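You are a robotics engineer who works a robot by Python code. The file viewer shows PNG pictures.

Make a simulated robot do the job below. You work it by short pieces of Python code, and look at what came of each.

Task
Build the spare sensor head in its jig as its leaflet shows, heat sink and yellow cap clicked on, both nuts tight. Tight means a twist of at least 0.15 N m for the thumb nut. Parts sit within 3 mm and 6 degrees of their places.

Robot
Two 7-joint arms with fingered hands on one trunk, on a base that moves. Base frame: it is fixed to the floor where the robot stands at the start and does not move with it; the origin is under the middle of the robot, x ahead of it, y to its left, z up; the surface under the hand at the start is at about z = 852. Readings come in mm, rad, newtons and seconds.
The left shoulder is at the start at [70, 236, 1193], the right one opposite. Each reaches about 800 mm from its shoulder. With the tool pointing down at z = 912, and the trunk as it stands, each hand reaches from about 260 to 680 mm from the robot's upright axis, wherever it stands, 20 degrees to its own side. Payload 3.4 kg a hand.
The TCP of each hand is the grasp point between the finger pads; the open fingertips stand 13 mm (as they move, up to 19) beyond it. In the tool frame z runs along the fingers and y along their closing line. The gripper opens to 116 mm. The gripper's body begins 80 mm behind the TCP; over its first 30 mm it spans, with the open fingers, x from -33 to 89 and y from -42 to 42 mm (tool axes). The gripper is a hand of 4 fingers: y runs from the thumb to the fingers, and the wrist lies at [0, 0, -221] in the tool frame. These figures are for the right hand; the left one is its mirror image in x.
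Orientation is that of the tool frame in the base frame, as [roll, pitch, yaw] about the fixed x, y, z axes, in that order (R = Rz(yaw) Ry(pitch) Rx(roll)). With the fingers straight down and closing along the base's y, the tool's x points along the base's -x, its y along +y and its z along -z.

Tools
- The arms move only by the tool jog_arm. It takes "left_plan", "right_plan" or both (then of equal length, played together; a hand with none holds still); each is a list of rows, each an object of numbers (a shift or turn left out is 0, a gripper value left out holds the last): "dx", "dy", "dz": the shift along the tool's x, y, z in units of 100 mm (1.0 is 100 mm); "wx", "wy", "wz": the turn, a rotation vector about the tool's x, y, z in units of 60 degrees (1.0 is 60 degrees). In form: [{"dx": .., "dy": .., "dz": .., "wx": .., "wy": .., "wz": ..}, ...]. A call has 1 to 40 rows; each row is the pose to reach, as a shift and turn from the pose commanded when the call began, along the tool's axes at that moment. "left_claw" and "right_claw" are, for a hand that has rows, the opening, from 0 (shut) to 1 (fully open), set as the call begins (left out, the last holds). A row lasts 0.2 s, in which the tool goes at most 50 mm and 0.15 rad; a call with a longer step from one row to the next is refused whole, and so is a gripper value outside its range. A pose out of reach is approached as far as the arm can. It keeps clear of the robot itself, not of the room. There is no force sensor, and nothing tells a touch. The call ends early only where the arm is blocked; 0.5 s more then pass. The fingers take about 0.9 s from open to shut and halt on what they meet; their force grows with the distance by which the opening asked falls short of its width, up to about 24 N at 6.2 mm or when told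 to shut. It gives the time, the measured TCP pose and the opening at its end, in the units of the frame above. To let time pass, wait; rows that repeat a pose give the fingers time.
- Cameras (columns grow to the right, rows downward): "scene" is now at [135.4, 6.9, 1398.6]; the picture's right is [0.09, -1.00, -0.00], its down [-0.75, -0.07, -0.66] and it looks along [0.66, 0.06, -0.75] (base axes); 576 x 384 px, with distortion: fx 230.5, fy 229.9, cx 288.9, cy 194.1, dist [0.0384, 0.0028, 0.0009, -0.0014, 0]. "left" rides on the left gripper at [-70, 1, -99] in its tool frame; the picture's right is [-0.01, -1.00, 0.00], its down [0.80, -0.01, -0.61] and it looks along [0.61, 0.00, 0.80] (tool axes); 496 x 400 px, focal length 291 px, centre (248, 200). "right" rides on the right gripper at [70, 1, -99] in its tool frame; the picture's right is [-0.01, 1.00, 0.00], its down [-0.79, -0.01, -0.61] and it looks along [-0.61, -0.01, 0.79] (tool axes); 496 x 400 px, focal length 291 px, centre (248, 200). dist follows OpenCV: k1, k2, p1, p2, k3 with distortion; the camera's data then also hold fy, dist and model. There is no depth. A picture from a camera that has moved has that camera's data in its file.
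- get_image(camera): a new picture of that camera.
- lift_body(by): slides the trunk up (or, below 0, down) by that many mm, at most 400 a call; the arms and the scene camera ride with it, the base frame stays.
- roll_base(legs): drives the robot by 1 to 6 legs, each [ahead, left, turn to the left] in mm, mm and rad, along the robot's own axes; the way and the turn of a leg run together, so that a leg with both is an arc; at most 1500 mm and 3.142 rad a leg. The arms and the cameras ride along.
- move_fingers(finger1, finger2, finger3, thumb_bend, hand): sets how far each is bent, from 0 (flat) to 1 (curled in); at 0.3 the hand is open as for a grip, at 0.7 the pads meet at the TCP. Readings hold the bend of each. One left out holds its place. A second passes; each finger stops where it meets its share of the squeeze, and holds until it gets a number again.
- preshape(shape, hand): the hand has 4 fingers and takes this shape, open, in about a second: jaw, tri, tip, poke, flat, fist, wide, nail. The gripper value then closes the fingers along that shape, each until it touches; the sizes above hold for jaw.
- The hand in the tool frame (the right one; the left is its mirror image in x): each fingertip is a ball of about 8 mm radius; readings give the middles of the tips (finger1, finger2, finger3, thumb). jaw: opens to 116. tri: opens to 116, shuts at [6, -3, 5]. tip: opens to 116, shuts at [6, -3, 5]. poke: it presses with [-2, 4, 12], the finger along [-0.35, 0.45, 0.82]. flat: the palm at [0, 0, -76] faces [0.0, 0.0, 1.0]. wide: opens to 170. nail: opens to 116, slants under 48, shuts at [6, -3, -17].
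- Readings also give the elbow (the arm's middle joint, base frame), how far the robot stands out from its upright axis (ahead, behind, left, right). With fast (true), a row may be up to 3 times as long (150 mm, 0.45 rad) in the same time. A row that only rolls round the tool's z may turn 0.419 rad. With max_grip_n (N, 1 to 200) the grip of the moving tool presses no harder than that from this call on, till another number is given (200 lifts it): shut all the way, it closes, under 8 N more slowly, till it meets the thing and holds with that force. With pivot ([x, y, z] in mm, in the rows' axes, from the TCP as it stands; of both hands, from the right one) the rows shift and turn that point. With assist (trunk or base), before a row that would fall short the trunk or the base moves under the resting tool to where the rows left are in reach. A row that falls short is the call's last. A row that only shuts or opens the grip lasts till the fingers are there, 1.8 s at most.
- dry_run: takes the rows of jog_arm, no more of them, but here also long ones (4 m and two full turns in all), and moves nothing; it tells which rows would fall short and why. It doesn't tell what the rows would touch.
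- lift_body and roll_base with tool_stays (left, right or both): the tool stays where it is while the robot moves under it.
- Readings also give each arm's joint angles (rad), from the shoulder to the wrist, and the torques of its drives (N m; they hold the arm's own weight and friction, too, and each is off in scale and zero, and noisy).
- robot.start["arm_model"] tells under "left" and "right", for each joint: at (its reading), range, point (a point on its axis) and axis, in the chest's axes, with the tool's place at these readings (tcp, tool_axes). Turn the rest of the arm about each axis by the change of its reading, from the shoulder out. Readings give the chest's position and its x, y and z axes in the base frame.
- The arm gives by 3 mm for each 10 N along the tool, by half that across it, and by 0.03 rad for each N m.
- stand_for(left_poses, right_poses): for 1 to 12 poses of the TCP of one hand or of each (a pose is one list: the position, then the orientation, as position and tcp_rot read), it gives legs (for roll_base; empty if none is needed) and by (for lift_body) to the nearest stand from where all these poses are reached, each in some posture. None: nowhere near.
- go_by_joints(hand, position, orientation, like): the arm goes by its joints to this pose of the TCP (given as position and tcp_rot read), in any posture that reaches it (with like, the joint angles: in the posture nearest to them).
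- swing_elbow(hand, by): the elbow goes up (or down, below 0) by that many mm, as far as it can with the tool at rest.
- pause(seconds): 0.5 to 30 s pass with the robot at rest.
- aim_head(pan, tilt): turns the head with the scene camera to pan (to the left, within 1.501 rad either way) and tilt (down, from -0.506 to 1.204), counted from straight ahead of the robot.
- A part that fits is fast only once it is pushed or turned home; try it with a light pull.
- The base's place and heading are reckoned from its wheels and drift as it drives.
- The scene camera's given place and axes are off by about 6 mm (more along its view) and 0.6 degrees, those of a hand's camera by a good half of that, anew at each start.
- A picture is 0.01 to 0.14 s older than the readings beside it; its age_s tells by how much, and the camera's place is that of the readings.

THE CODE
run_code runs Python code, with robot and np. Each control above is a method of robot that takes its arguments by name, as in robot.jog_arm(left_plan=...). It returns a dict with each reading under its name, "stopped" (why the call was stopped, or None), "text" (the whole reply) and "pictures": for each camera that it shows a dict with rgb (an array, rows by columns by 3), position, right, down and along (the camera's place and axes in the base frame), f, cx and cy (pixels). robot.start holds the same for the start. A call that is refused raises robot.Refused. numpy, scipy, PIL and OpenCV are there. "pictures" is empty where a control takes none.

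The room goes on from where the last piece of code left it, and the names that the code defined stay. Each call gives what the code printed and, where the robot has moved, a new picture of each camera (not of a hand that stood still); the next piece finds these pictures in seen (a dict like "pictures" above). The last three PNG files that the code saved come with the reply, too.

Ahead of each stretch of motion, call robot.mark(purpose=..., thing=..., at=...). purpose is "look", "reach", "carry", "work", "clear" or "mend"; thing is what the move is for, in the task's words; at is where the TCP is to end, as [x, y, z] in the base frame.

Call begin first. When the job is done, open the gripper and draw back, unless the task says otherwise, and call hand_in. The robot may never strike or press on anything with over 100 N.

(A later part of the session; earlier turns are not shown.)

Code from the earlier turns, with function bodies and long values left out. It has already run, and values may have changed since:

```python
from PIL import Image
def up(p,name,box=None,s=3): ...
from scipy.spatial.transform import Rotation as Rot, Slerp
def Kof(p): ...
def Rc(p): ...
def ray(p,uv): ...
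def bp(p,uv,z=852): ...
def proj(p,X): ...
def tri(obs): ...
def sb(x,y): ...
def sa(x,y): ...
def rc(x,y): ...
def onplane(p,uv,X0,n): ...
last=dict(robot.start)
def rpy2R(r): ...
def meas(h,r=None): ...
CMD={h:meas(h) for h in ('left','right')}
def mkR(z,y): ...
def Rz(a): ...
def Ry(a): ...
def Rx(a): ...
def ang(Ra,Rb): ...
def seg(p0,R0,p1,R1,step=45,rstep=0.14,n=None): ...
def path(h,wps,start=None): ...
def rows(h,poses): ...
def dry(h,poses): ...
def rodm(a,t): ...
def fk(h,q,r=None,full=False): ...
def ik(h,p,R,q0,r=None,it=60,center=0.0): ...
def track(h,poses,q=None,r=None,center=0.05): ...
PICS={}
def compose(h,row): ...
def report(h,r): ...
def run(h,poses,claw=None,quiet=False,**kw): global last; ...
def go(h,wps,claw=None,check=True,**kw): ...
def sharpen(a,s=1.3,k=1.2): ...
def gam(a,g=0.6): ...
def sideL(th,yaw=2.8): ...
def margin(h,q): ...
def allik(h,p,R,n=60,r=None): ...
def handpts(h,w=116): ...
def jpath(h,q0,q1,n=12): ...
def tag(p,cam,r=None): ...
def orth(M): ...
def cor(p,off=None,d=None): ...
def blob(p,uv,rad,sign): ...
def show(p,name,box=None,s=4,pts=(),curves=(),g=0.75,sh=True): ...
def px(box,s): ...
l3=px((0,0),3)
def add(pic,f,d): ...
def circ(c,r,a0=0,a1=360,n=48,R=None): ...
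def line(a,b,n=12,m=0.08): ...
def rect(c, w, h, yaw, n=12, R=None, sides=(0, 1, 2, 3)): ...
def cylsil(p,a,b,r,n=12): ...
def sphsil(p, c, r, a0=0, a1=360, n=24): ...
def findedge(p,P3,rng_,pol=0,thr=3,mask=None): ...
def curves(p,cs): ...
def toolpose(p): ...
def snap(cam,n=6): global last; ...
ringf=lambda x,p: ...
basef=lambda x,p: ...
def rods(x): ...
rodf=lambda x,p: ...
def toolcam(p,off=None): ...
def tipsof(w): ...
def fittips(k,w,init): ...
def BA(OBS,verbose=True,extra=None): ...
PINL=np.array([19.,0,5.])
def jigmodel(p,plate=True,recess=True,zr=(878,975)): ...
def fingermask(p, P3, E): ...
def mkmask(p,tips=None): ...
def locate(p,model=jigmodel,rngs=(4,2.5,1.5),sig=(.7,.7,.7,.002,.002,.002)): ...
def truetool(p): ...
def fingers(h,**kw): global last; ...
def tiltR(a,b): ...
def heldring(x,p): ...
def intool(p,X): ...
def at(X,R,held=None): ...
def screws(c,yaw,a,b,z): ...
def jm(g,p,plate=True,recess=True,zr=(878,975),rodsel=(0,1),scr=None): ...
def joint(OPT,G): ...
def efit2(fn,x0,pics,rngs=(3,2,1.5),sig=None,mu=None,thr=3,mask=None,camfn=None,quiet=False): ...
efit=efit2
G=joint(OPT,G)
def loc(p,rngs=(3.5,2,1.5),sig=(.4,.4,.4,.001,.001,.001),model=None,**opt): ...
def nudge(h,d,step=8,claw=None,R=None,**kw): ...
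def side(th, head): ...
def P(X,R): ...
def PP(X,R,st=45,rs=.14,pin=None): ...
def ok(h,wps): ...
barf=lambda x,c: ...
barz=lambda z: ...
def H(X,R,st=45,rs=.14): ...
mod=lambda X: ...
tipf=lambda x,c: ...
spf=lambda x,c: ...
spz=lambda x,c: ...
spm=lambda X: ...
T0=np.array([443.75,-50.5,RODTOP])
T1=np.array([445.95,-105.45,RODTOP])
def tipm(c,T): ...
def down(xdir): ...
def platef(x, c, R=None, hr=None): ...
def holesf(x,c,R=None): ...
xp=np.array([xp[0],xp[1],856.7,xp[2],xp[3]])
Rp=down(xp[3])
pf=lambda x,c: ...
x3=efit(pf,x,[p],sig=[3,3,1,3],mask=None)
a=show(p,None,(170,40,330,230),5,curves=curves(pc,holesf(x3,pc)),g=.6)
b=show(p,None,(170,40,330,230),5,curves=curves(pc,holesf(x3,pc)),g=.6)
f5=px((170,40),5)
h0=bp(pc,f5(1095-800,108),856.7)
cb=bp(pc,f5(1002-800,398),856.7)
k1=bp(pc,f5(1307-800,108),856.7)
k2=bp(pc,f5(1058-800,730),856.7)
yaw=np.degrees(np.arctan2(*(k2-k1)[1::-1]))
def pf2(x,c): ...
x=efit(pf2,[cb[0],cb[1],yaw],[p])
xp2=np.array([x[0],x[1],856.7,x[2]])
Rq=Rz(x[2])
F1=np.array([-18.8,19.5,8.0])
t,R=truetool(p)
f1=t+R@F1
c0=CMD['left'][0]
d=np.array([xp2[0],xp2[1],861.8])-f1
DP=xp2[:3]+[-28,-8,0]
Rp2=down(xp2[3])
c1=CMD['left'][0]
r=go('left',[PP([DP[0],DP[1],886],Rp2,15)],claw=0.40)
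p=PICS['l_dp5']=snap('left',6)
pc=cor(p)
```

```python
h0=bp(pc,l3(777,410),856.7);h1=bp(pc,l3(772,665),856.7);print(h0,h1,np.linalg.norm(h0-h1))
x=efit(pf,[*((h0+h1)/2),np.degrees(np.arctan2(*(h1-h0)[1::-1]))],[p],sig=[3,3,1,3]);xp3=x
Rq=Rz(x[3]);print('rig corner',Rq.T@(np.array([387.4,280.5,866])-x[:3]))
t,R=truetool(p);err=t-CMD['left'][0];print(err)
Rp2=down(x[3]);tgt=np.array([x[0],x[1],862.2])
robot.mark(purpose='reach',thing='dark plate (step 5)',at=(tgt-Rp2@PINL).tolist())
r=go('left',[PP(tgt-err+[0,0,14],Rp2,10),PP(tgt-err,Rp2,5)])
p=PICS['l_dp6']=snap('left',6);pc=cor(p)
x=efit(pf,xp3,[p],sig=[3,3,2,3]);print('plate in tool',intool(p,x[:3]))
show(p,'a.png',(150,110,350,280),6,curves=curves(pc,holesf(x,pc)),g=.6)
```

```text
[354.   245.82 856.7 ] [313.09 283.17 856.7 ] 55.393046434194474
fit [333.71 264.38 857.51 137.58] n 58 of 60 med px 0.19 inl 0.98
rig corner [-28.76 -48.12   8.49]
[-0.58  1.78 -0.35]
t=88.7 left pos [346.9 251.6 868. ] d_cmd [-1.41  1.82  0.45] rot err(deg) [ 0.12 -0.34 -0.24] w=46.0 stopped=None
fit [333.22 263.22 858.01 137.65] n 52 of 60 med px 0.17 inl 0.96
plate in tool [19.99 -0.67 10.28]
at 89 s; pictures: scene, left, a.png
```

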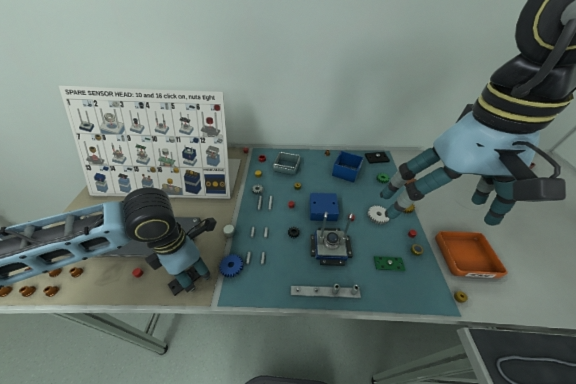

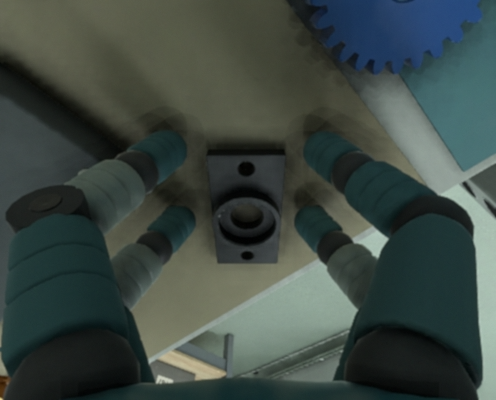

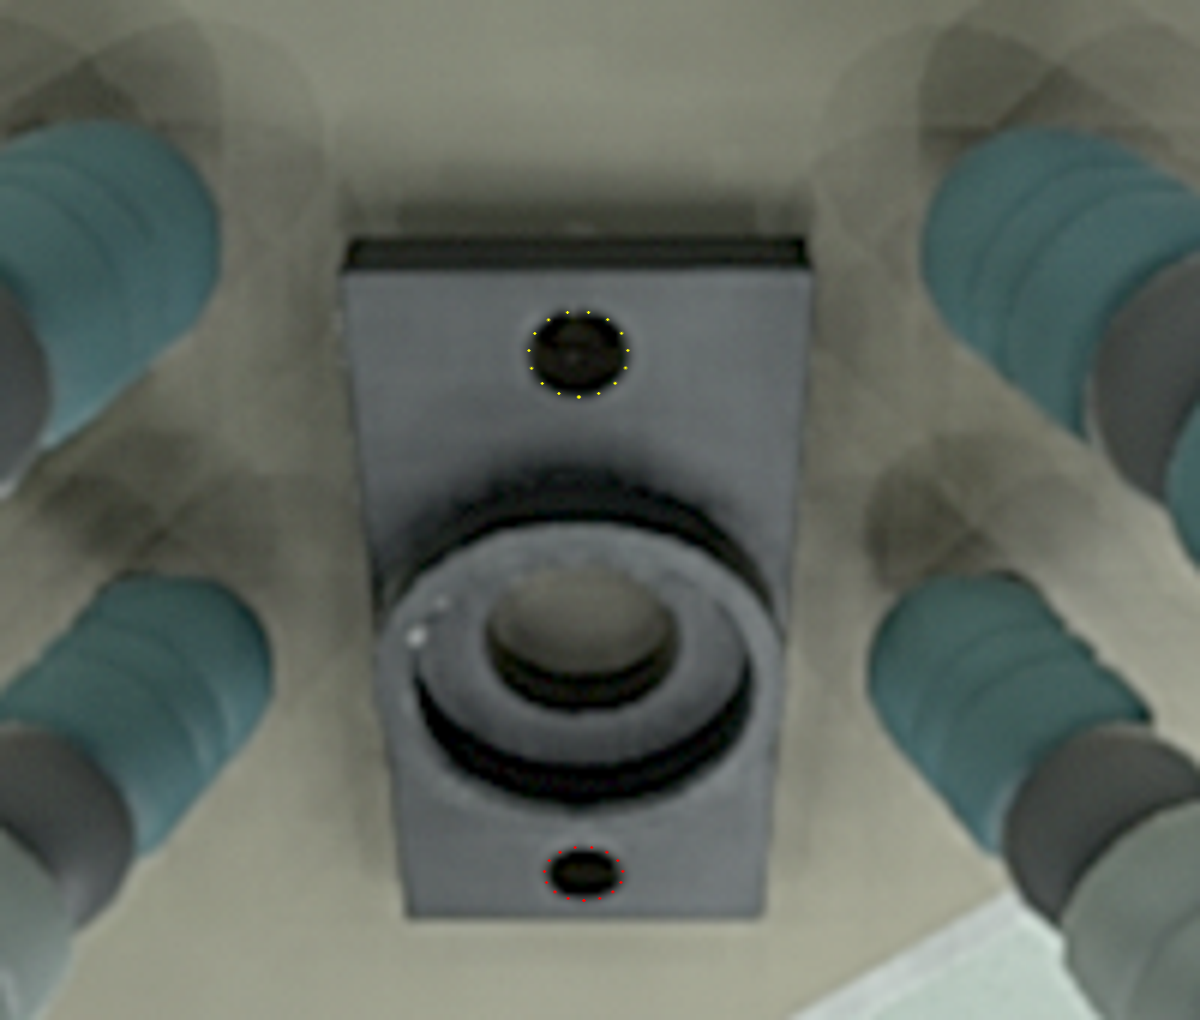

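```python
r=nudge('left',Rp2@np.array([.8,-.6,0.9]),4)
r=fingers('left',finger2=0.7,finger3=0.7)
p=PICS['l_dp7']=snap('left',6);pc=cor(p)
x=efit(pf,x,[p],sig=[3,3,2,3]);print('plate in tool',intool(p,x[:3]))
show(p,'a.png',(150,110,350,280),6,curves=curves(pc,holesf(x,pc)),g=.6)
```

```text
t=88.9 left pos [346.9 251.5 867.9] d_cmd [-0.42  1.62  1.25] rot err(deg) [ 0.08 -0.3  -0.24] w=46.0 stopped=None
t=90.1 left pos [345.3 251.4 870.3] d_cmd [-2.02  1.52  3.65] rot err(deg) [-0.06 -0.02 -0.36] w=47.1 stopped=None
[0.54, 0.6, 0.59, 0.54] [[-19.5, 31.2, 5.7], [17.8, 21.6, 7.9], [18.2, -22.5, 9.3], [-17.6, -31.4, 4.7]]
fit [332.7  262.3  857.14 137.65] n 41 of 60 med px 0.17 inl 1.0
plate in tool [19.01 -0.89 11.41]
at 90 s; pictures: scene, a.png
```

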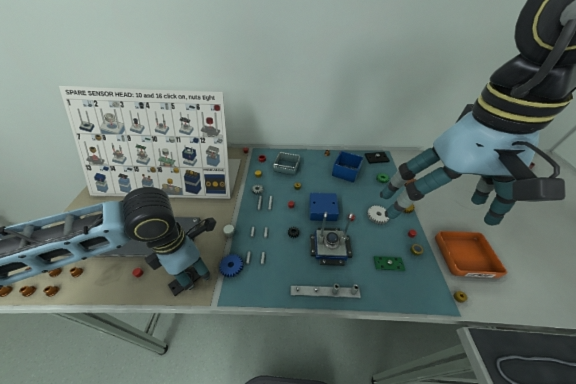

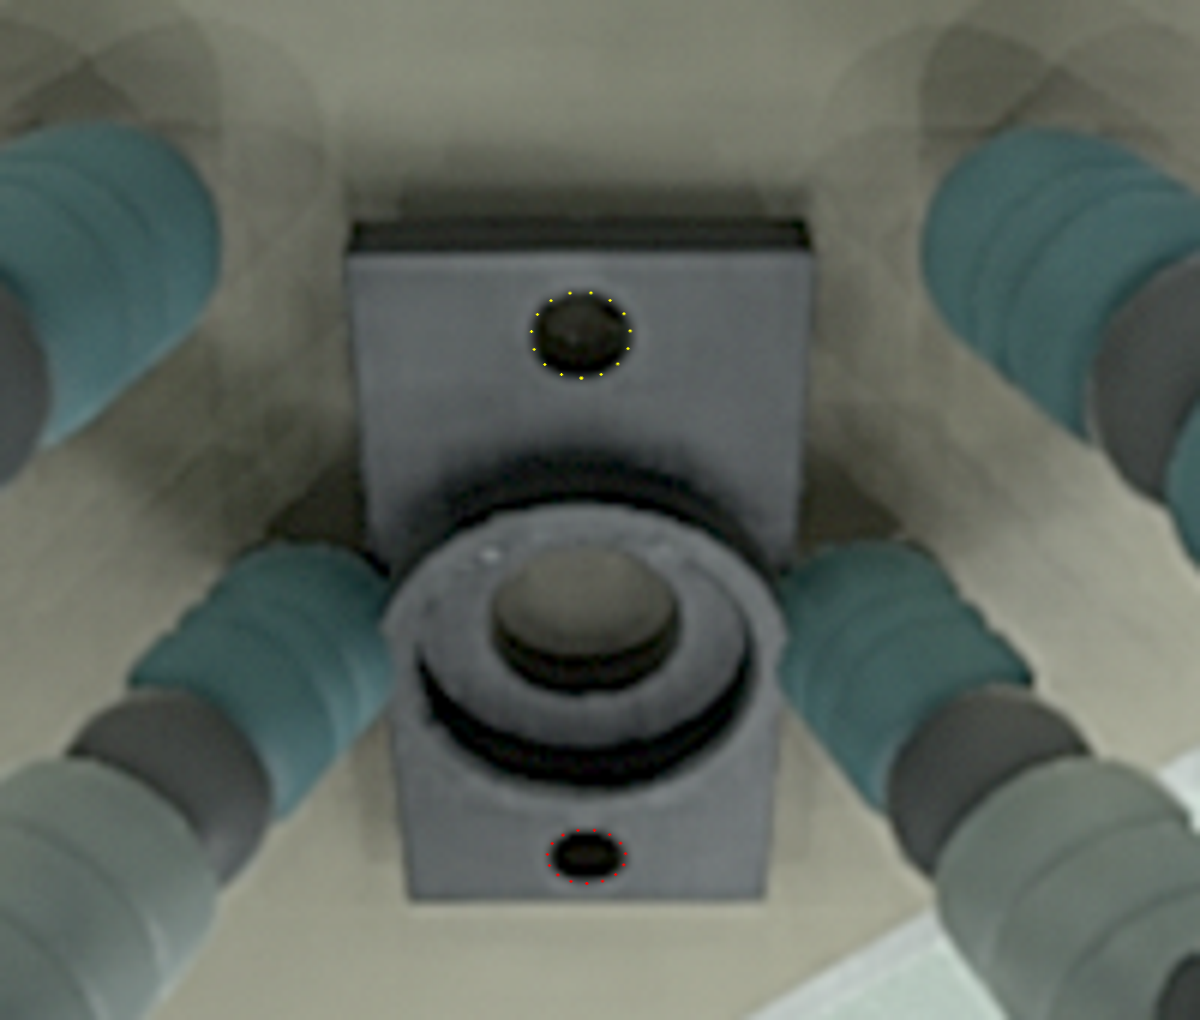

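```python
robot.mark(purpose='carry',thing='dark plate (step 5)',at=[G[0],G[1]-19,925])
r=nudge('left',[0,0,26],6.5);print(r['left_fingertips'])
p=PICS['l_dp8']=snap('left',6);pc=cor(p)
def R3(yaw,a,b): return Rz(yaw)@Rx(a)@Ry(b)
def dp6(x,c):
    R=R3(*x[3:6]);c0=np.array(x[:3]);rs=rect(c0,68,34.1,0,14,R)
    return holesf(x,c,R)+[(rs[0],-1),(rs[1][:4],-1),(rs[1][9:],-1),(rs[3][:5],-1),(rs[3][10:],-1),(rs[2],1),(rect(c0-R[:,2]*4,68,34.1,0,14,R)[2],-1)]
x7=efit(dp6,[*x,0,0],[PICS['l_dp7']],sig=[3,3,3,3,5,5]);print(intool(PICS['l_dp7'],x7[:3]))
t,R=truetool(p)
x8=efit(dp6,[*(t+R@intool(PICS['l_dp7'],x7[:3])),*x7[3:]],[p],(5,3,2,1.5),sig=[3,3,3,3,5,5]);print(intool(p,x8[:3]))
show(p,'a.png',(150,110,350,280),6,curves=curves(pc,dp6(x8,pc)),g=.6)
```

```text
t=91.5 left pos [348.6 252.6 893.4] d_cmd [1.28 2.72 0.75] rot err(deg) [ 0.08 -0.3  -0.3 ] w=47.1 stopped=None
[[-19.5, 31.2, 5.7], [19.0, 21.6, 6.8], [18.5, -23.6, 10.1], [-17.6, -31.4, 4.7]]
fit [333.06 261.96 857.68 137.63   0.32   0.21] n 68 of 92 med px 0.16 inl 1.0
[18.5  -0.9  10.87]
fit [333.29 264.68 879.39 137.32  -2.82   0.43] n 71 of 92 med px 0.19 inl 0.92
[19.52 -1.57 13.09]
at 92 s; pictures: scene, left, a.png
```

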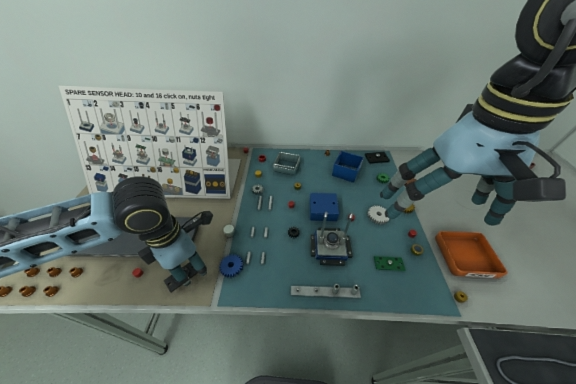

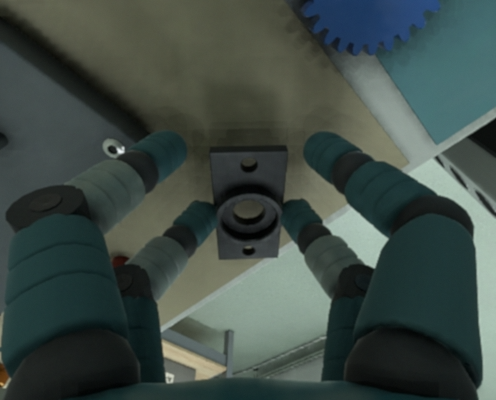

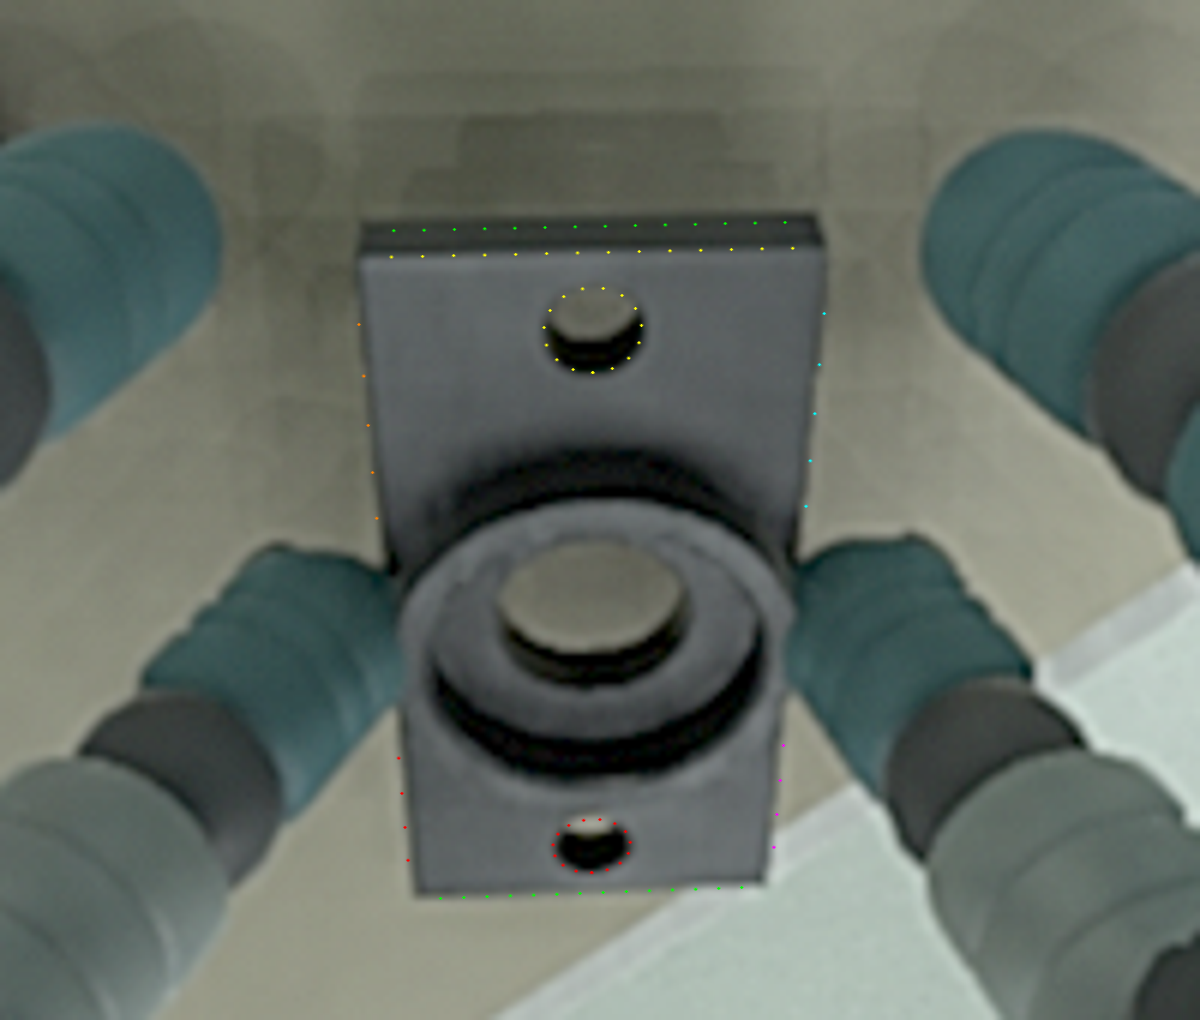

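```python
def run2(pl,pr,lclaw=None,rclaw=None,**kw):
    global last
    n=max(len(pl),len(pr));pl=pl+[pl[-1]]*(n-len(pl));pr=pr+[pr[-1]]*(n-len(pr))
    a=dict(left_plan=rows('left',pl),right_plan=rows('right',pr))
    t=robot.dry_run(**a)['text']
    if 'fall short' in t: print('NOT RUN',t);raise RuntimeError('unreachable')
    if lclaw is not None: a['left_claw']=float(lclaw)
    if rclaw is not None: a['right_claw']=float(rclaw)
    r=robot.jog_arm(**a,**kw);last=r
    CMD['left']=pl[-1];CMD['right']=pr[-1]
    report('left',r);report('right',r)
    if r['stopped']:
        print(r['text']);CMD['left']=meas('left',r);CMD['right']=meas('right',r)
    return r
HELD=intool(p,x8[:3]);t,R=truetool(p);HR=R.T@R3(*x8[3:6])
Rpl=Rz(G[2]+90)@HR.T
print(Rot.from_matrix(Rpl).as_euler('xyz',degrees=True))
PINR=np.array([-19.,0,5]);Rr=down(G[2]-90)
sens=np.array([446.6,-291.9,865.])
pl=path('left',[H([345,250,920],CMD['left'][1],40),H([440,60,1015],Rpl,45),H([*(G[:2]+[0,20]),1019],Rpl,35),H([*G[:2],1016],Rpl,14),H([*G[:2],1010],Rpl,6)])
pr=path('right',[PP(sens+[0,0,95],Rr,pin=PINR)])
print(len(pl),len(pr))
r=run2(pl,pr,rclaw=0.36)
print(r['right_joint angles'],r['left_joint angles'])
p=PICS['l_dp9']=snap('left',8);pc=loc(p,recess=False,zr=(908,975))
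t,R=truetool(p);Rp_=R@HR
x9=efit(dp6,[*(t+R@HELD),G[2]+90,0,0],[p],(3,2,1.5),sig=[2,2,2,2,3,3]);print(intool(p,x9[:3]),x9[:2]-G[:2])
show(p,'a.png',(170,80,330,280),6,curves=curves(pc,dp6(x9,pc)+tipm(pc,T0)+tipm(pc,T1)),g=.6)
```

```text
[-177.45   -0.24   92.26]
15 12
t=95.6 left pos [ 447.8  -96.7 1024.3] d_cmd [0.1  0.66 1.37] rot err(deg) [ 0.17 -0.22  0.16] w=46.7 stopped=None
t=95.6 right pos [ 445.7 -310.8  966.4] d_cmd [-1.69  0.08  1.4 ] rot err(deg) [-0.34  0.02 -0.22] w=41.7 stopped=None
[-0.726, 2.166, 0.529, 1.915, -1.239, 1.175, 0.6] [1.597, -0.087, -1.419, 1.196, 1.576, -1.733, 1.33]
fit [-0.57 -0.87  0.29 -0.   -0.    0.  ] n 162 of 232 med px 0.3 inl 0.78
 delta [-0.57 -0.87  0.29] [-0.04 -0.09  0.08]
fit [ 444.16  -76.94 1009.66   92.29   -0.57   -0.04] n 62 of 92 med px 0.14 inl 0.9
[20.45 -1.59 14.59] [-0.62  0.94]
at 96 s; pictures: scene, right, left, a.png
```

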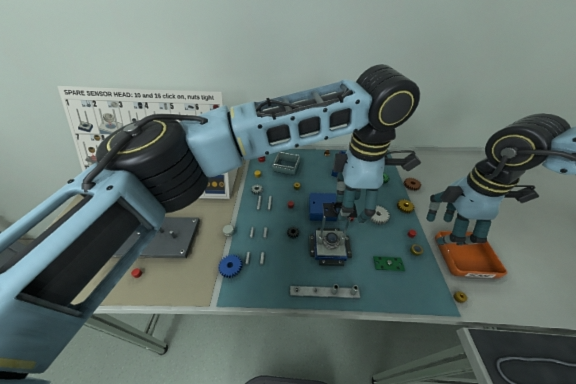

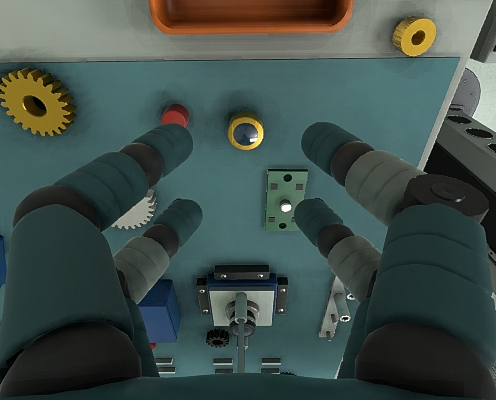

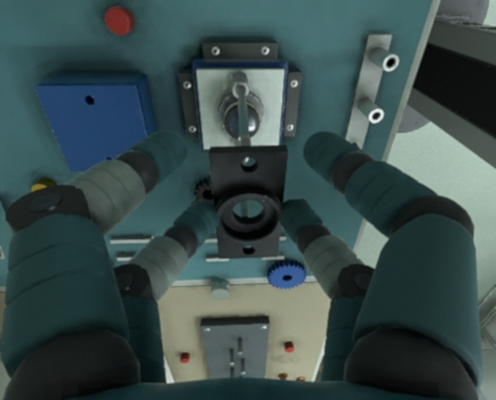

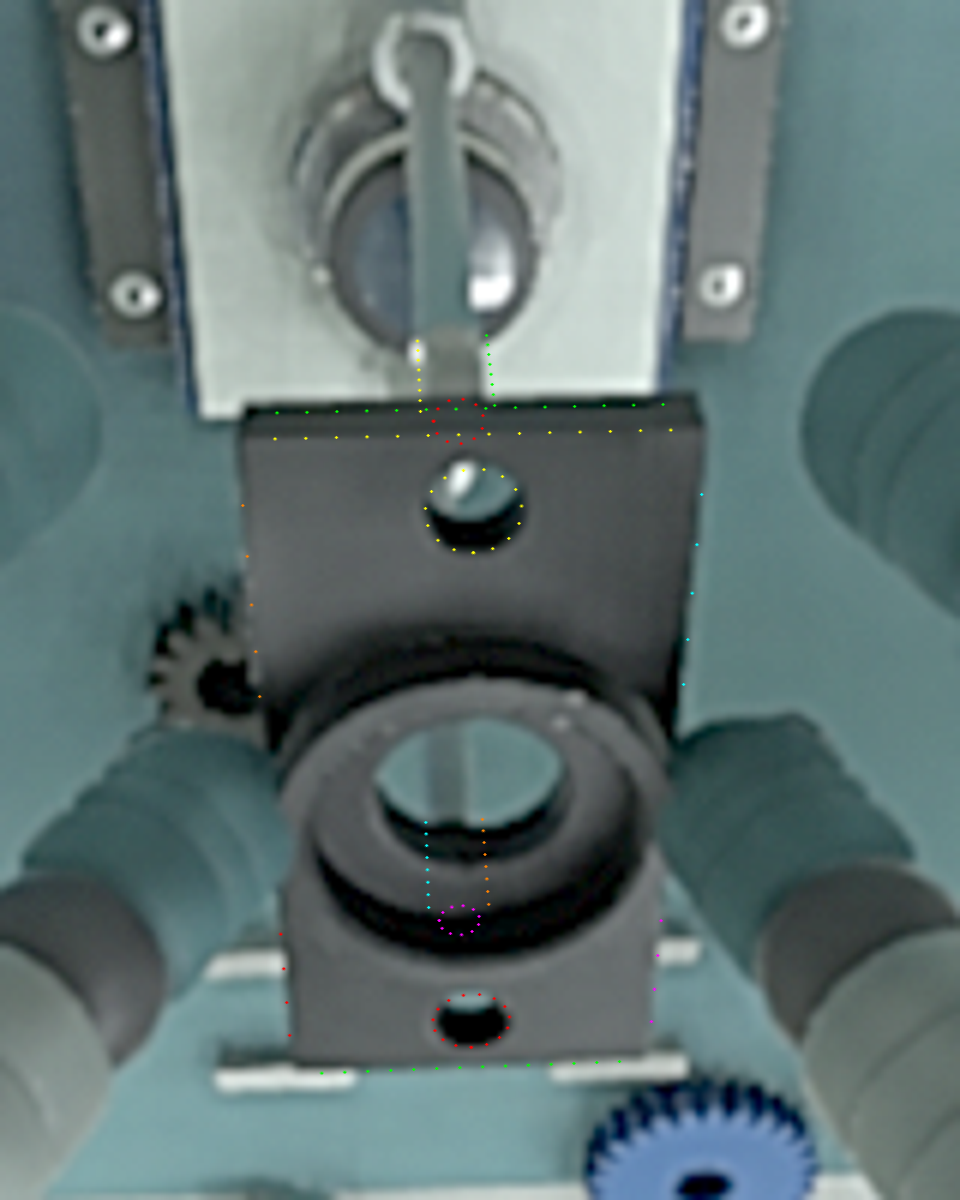

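```python
def dpm(x,d,c):  # d: len,wid,thick,hole r,half spacing,boss h,boss r,bore r
    R=R3(*x[3:6]);c0=np.array(x[:3]);n=R[:,2];rs=rect(c0,d[0],d[1],0,20,R)
    o=[(circ(c0+R@[s*d[4],0,0],d[3],0,180,10,R@Rz(-90)),-1) for s in(1,-1)]
    o+=[(rs[0],-1),(rs[1][:5],-1),(rs[1][13:],-1),(rs[3][:7],-1),(rs[3][15:],-1),(rs[2],1),(rect(c0-n*d[2],d[0],d[1],0,20,R)[2],-1)]
    o+=[(circ(c0+n*d[5],d[6],130,230,14,R),1),(circ(c0+n*d[5],d[7],-55,55,14,R),-1)]
    return o
q=PICS['l_dp7'];t,R=truetool(q)
z7=(t+R@[18.5,-.9,10.8])[2]
y=efit(lambda y,c:dpm([y[0],y[1],z7,y[2],0,0],y[3:],c),[333,262,137.6,68,34.1,5,3.6,27.57,5.3,16.5,13.7],[q]);DD=y[3:];x7=np.array([y[0],y[1],z7,y[2],0,0])
xa=efit(lambda x,c:dpm(x,DD,c),x8+[0,0,1.5,0,0,0],[PICS['l_dp8']],(3,2,1.5));print(intool(PICS['l_dp8'],xa[:3]))
p=PICS['l_dp9']
def rodm(c,z0=912,sel=(0,1),z1=(979,979)):
    o=[]
    for i in sel:
        T=(T0,T1)[i];o+=[(k,0) for k in cylsil(c,[T[0],T[1],z0],[T[0],T[1],z1[i]],G[7],16)]
    return o
def m9(c): return jm(G,c,recess=False,rodsel=(),scr=['s_rn','s_rf','s_nr','s_fr','s_nl','s_fl'],plate=False)+[(k,1) for k in rect([G[0],G[1],G[3]],G[4],G[4],G[2],16,sides=(0,2,3))]+rodm(c,925,(1,))+[(k,0) for k in cylsil(c,T0-[0,0,38],T0-[0,0,18],G[7],10)]
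pc=loc(p,model=m9,sig=(.6,.6,.5,.0015,.0015,.0015))
x9=efit(lambda x,c:dpm(x,DD,c),x9+[0,-1,2,0,0,0],[p],(3,2,1.5));print(intool(p,x9[:3]),x9[:2]-G[:2])
show(p,'a.png',(170,80,330,280),6,curves=curves(pc,dpm(x9,DD,pc)+m9(pc)+tipm(pc,T0)+tipm(pc,T1)),g=.6)
```

```text
fit [333.15 261.87 137.59  67.8   33.88   5.84   3.61  27.23   5.68  16.21  13.97] n 114 of 132 med px 0.11 inl 0.96
fit [333.47 264.45 879.79 137.29  -2.88   0.42] n 131 of 132 med px 0.12 inl 0.98
[19.23 -1.62 12.69]
fit [-0.87 -0.98  0.38 -0.   -0.    0.  ] n 159 of 178 med px 0.28 inl 0.81
 delta [-0.87 -0.98  0.38] [-0.03 -0.16  0.09]
fit [ 444.08  -77.76 1010.76   92.35   -0.55    0.28] n 125 of 132 med px 0.14 inl 0.94
[19.72 -1.57 13.58] [-0.7   0.12]
at 96 s; pictures: a.png
```

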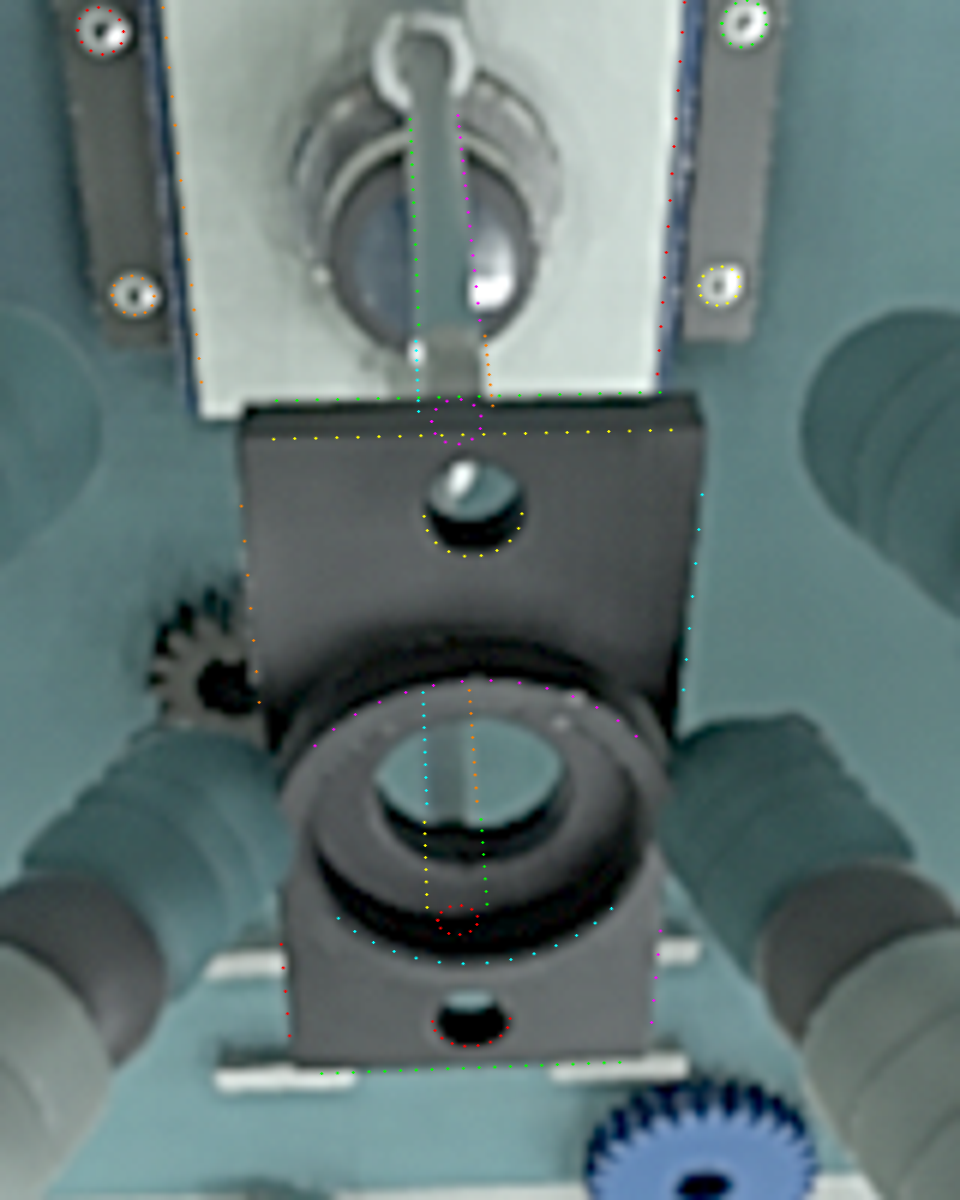

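```python
DD=DD*27.5/27.23
r=nudge('left',[1.1,-.7,-4.5],2.3)
p=PICS['l_dp10']=snap('left',8);pc=loc(p,model=m9,sig=(.6,.6,.5,.0015,.0015,.0015))
t,R=truetool(p);x10=efit(lambda x,c:dpm(x,DD,c),[*(t+R@[20.6,-1.6,14.8]),*x9[3:]],[p],(3,2,1.5));print(intool(p,x10[:3]),x10[:2]-G[:2])
Rq=R3(*x10[3:]);hb=[x10[:3]+Rq@[s*27.5,0,-DD[2]] for s in(1,-1)];print(hb[0]-T0,hb[1]-T1)
show(p,'a.png',(190,110,310,270),8,curves=curves(pc,tipm(pc,T0)+tipm(pc,T1)+[circ(h,3.6,n=16) for h in hb]),g=.6)
```

```text
t=96.6 left pos [ 447.7  -97.6 1019.4] d_cmd [-1.1   0.46  0.97] rot err(deg) [ 0.17 -0.22  0.16] w=46.7 stopped=None
fit [-0.65 -0.27  0.53  0.   -0.   -0.  ] n 166 of 178 med px 0.31 inl 0.86
 delta [-0.65 -0.27  0.53] [ 0.06 -0.2  -0.03]
fit [ 444.17  -77.57 1005.92   92.39   -0.47    0.16] n 118 of 132 med px 0.12 inl 0.93
[20.62 -1.58 14.62] [-0.61  0.31]
[-0.67  0.39  2.64] [-0.58  0.39  2.8 ]
at 97 s; pictures: scene, left, a.png
```

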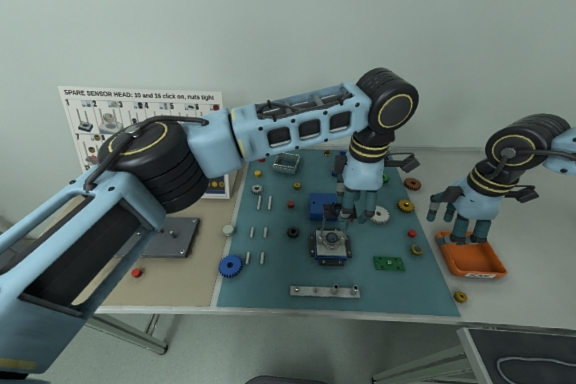

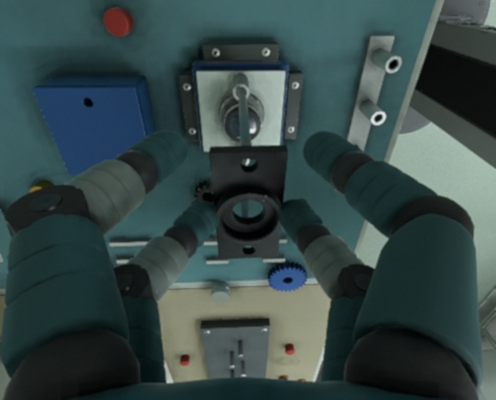

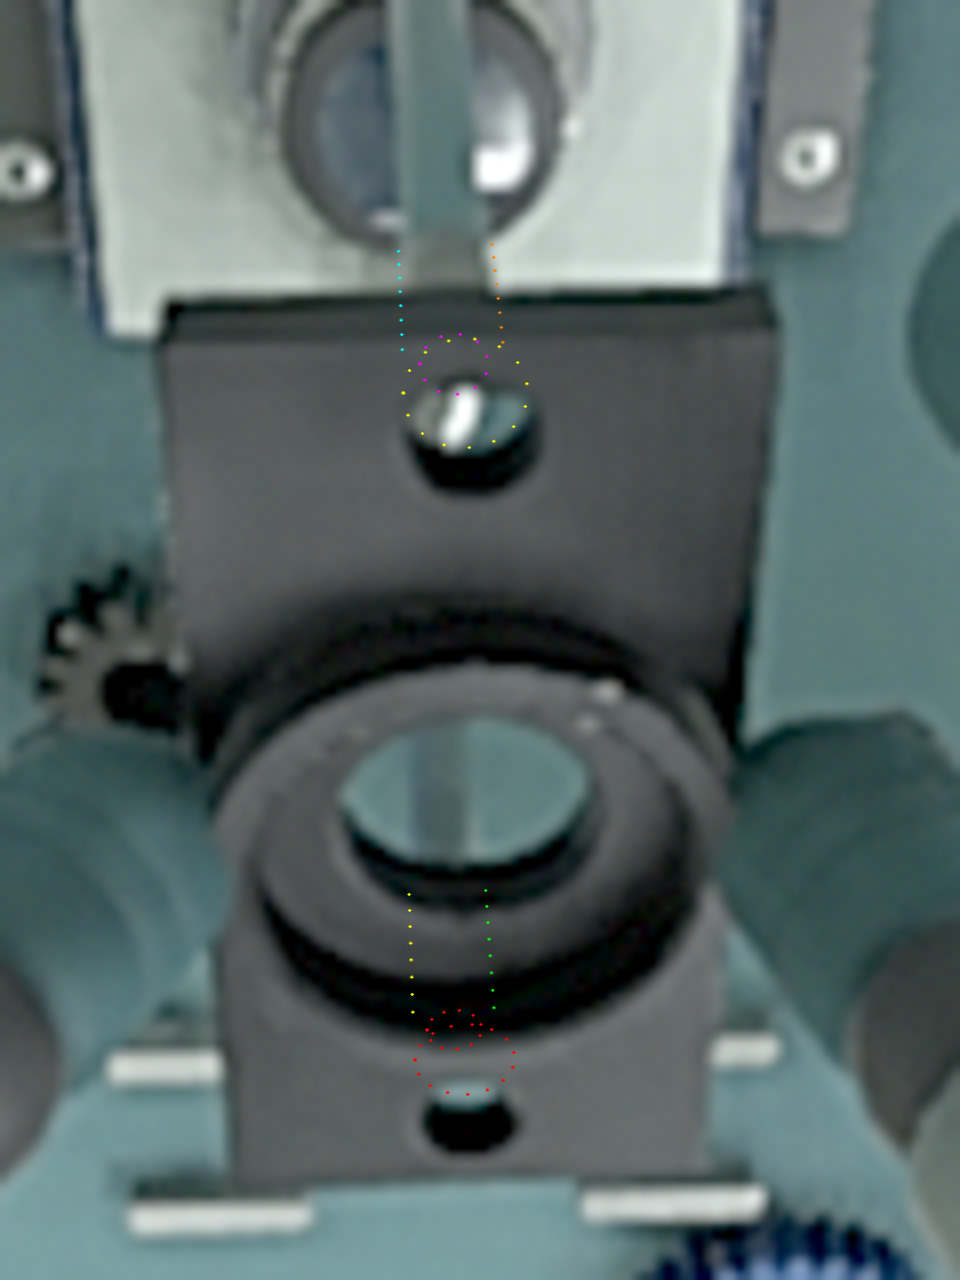

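```python
c0=CMD['left'][0]
r=go('left',[(c0+[.8,-.3,-1.5],None,2),(c0+[.8,-.3,-13],None,2.3)],check=False)
p=PICS['l_dp11']=snap('left',6);pc=loc(p,model=m9,sig=(.6,.6,.5,.0015,.0015,.0015))
t,R=truetool(p);x11=efit(lambda x,c:dpm(x,DD,c),[*(t+R@[20.6,-1.6,14.8]),*x10[3:]],[p],(3,2,1.5));print(intool(p,x11[:3]),x11[:2]-G[:2])
show(p,'a.png',(190,110,310,270),8,curves=curves(pc,tipm(pc,T0)+tipm(pc,T1)),g=.6)
```

```text
t=98.1 left pos [ 448.   -96.9 1005.8] d_cmd [-1.6   1.46  0.37] rot err(deg) [ 0.23 -0.21  0.16] w=46.7 stopped=None
fit [-1.08  0.03  0.41  0.   -0.    0.  ] n 163 of 178 med px 0.29 inl 0.75
 delta [-1.08  0.03  0.41] [ 0.07 -0.09  0.02]
fit [445.47 -77.27 994.26  92.75   5.38  -1.6 ] n 110 of 132 med px 0.19 inl 0.95
[21.22 -1.34 12.44] [0.69 0.61]
at 98 s; pictures: scene, left, a.png
```

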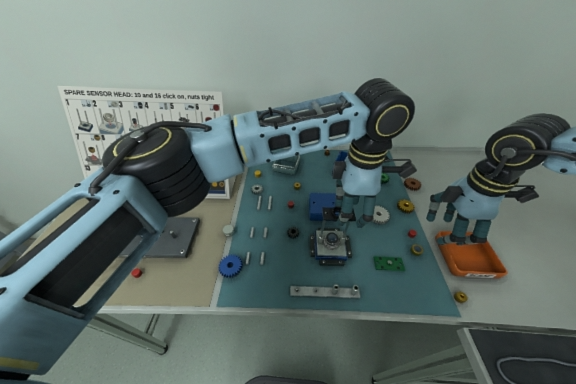

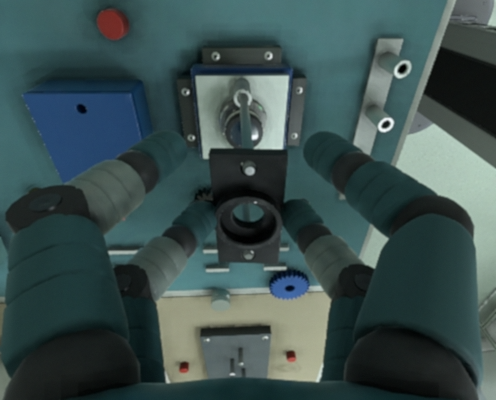

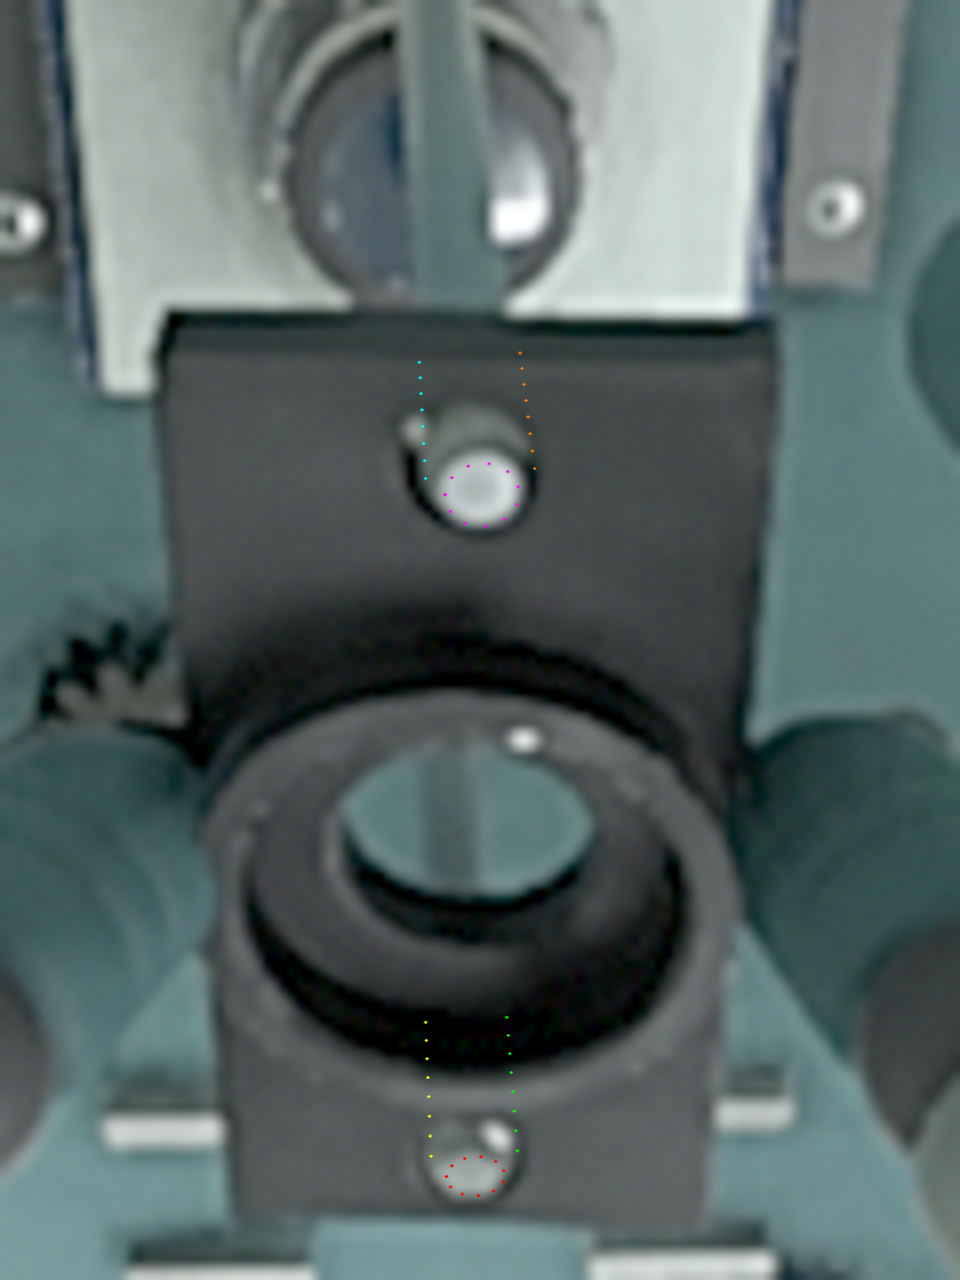

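```python
c0,R0_=CMD['left'];HELD=intool(p,x11[:3]);pc0=c0+R0_@HELD
Rn=Rot.from_rotvec(Rz(G[2]+90)@np.array([np.radians(-3),0,0])).as_matrix()@R0_
r=go('left',[H(pc0+[-.8,-.4,-8],Rn,4),H(pc0+[-.8,-.4,-70],Rn,10),H(pc0+[-.8,-.4,-80.5],Rn,5)])
p=PICS['l_dp12']=snap('left',6);pc=loc(p,sig=(.6,.6,.5,.0015,.0015,.0015),recess=False,rodsel=(),scr=['s_rn','s_rf','s_nr','s_fr'])
t,R=truetool(p);x12=efit(lambda x,c:dpm(x,DD,c),[*(t+R@HELD),G[2]+90,2,-1],[p],(4,2,1.5));print(intool(p,x12[:3]),x12[:2]-G[:2])
show(p,'a.png',(150,90,350,300),5,curves=curves(pc,dpm(x12,DD,pc)),g=.6)
```

```text
t=101.2 left pos [447.1 -98.1 925.3] d_cmd [-1.05  0.68  0.29] rot err(deg) [0.27 0.03 0.04] w=46.7 stopped=None
fit [-1.3  -0.3   0.44 -0.    0.    0.  ] n 64 of 116 med px 0.16 inl 0.89
 delta [-1.3  -0.3   0.44] [-0.03  0.05  0.12]
fit [444.7  -76.85 914.    92.64   1.59  -4.38] n 78 of 132 med px 0.18 inl 0.81
[21.06 -1.28 12.41] [-0.08  1.03]
at 101 s; pictures: scene, left, a.png
```

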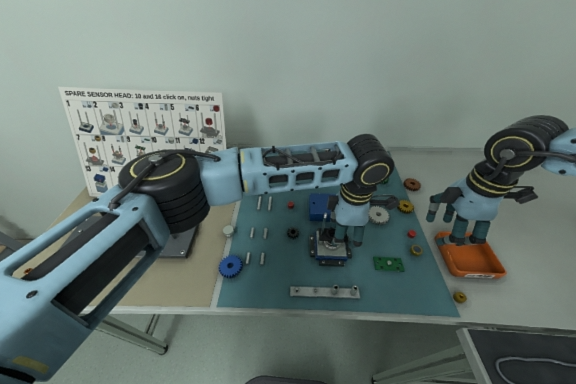

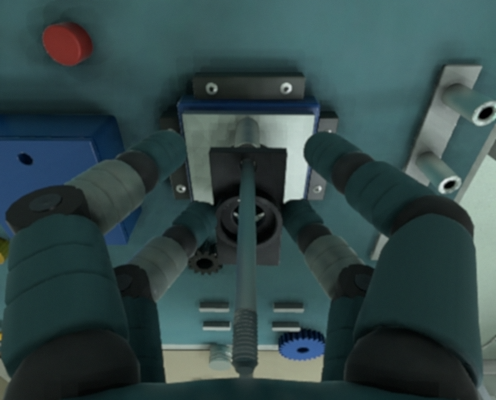

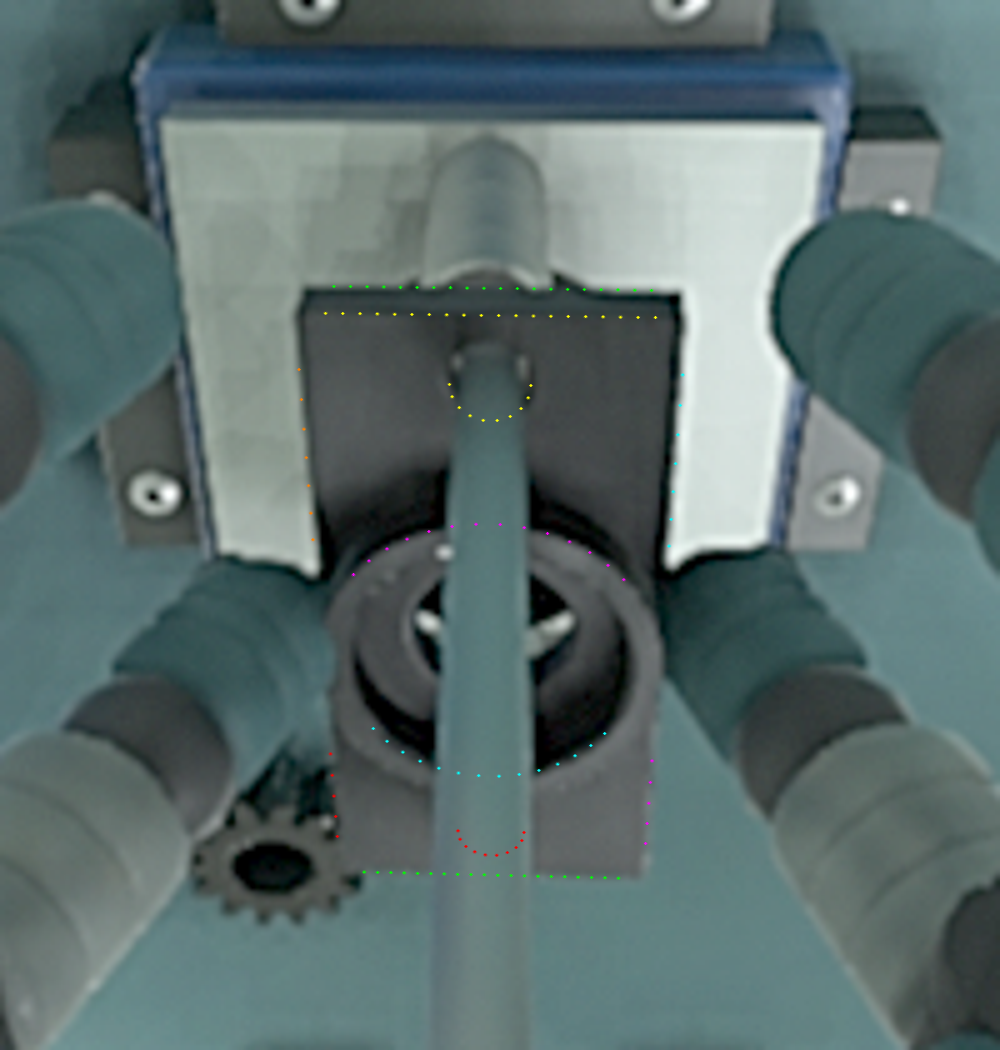

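```python
c0=CMD['left'][0]
robot.mark(purpose='clear',thing='dark plate (step 5)',at=(c0+[0,0,30]).tolist())
r=go('left',[(c0,None,10),(c0+[0,0,3],None,8),(c0+[0,5,32],None,15)],claw=0.45)
p=PICS['l_dp13']=snap('left',8);pc=loc(p,sig=(.6,.6,.5,.0015,.0015,.0015),recess=False,rodsel=(1,),zr=(925,975),scr=['s_rn','s_rf','s_nr','s_fr'])
x13=efit(lambda x,c:dpm(x,DD,c),[G[0],G[1],909,G[2]+90,0,0],[p],(4,2,1.5),sig=[.5,.5,3,1,3,3]);print(x13[:2]-G[:2])
show(p,'a.png',(160,60,340,260),6,curves=curves(pc,dpm(x13,DD,pc)),g=.6)
sc=cor(PICS['s1']);s5=px((200,130),5)
print('red ring',[bp(sc,s5(311,138),z) for z in(860,864)],'cap',bp(sc,s5(292,212),864),'frame',[bp(sc,s5(*uv),875) for uv in[(404,114),(503,124),(483,192),(366,178)]],'gear',bp(sc,s5(290,292),862))
print('from leaf1',bp(cor(PICS['leaf1']),(66.5,120),864), tri([(cor(PICS['leaf1']),(66,122)),(sc,s5(292,212))]))
show(PICS['s1'],'b.png',(225,135,325,205),14)
```

```text
t=103.2 left pos [446.3 -94.2 957.9] d_cmd [-1.85 -0.42  0.89] rot err(deg) [0.27 0.03 0.04] w=52.5 stopped=None
fit [ 0.68 -0.15  0.96 -0.    0.    0.  ] n 131 of 148 med px 0.18 inl 0.82
 delta [ 0.68 -0.15  0.96] [-0.    0.05  0.04]
fit [444.92 -76.62 907.97  93.46   0.89  -0.96] n 90 of 132 med px 0.17 inl 0.93
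[0.14 1.26]
red ring [array([784.48, 154.47, 860.  ]), array([779.66, 153.38, 864.  ])] cap [701.48 154.42 864.  ] frame [array([798.17,  87.77, 875.  ]), array([792.06,  16.23, 875.  ]), array([718.85,  26.66, 875.  ]), array([727.14, 106.77, 875.  ])] gear [629.87 144.21 862.  ]
from leaf1 [695.43 158.09 864.  ] (array([700.88, 154.68, 862.8 ]), [array([-0.1,  1.2]), array([-0.1,  0.4])])
at 103 s; pictures: scene, left, a.png, b.png
```

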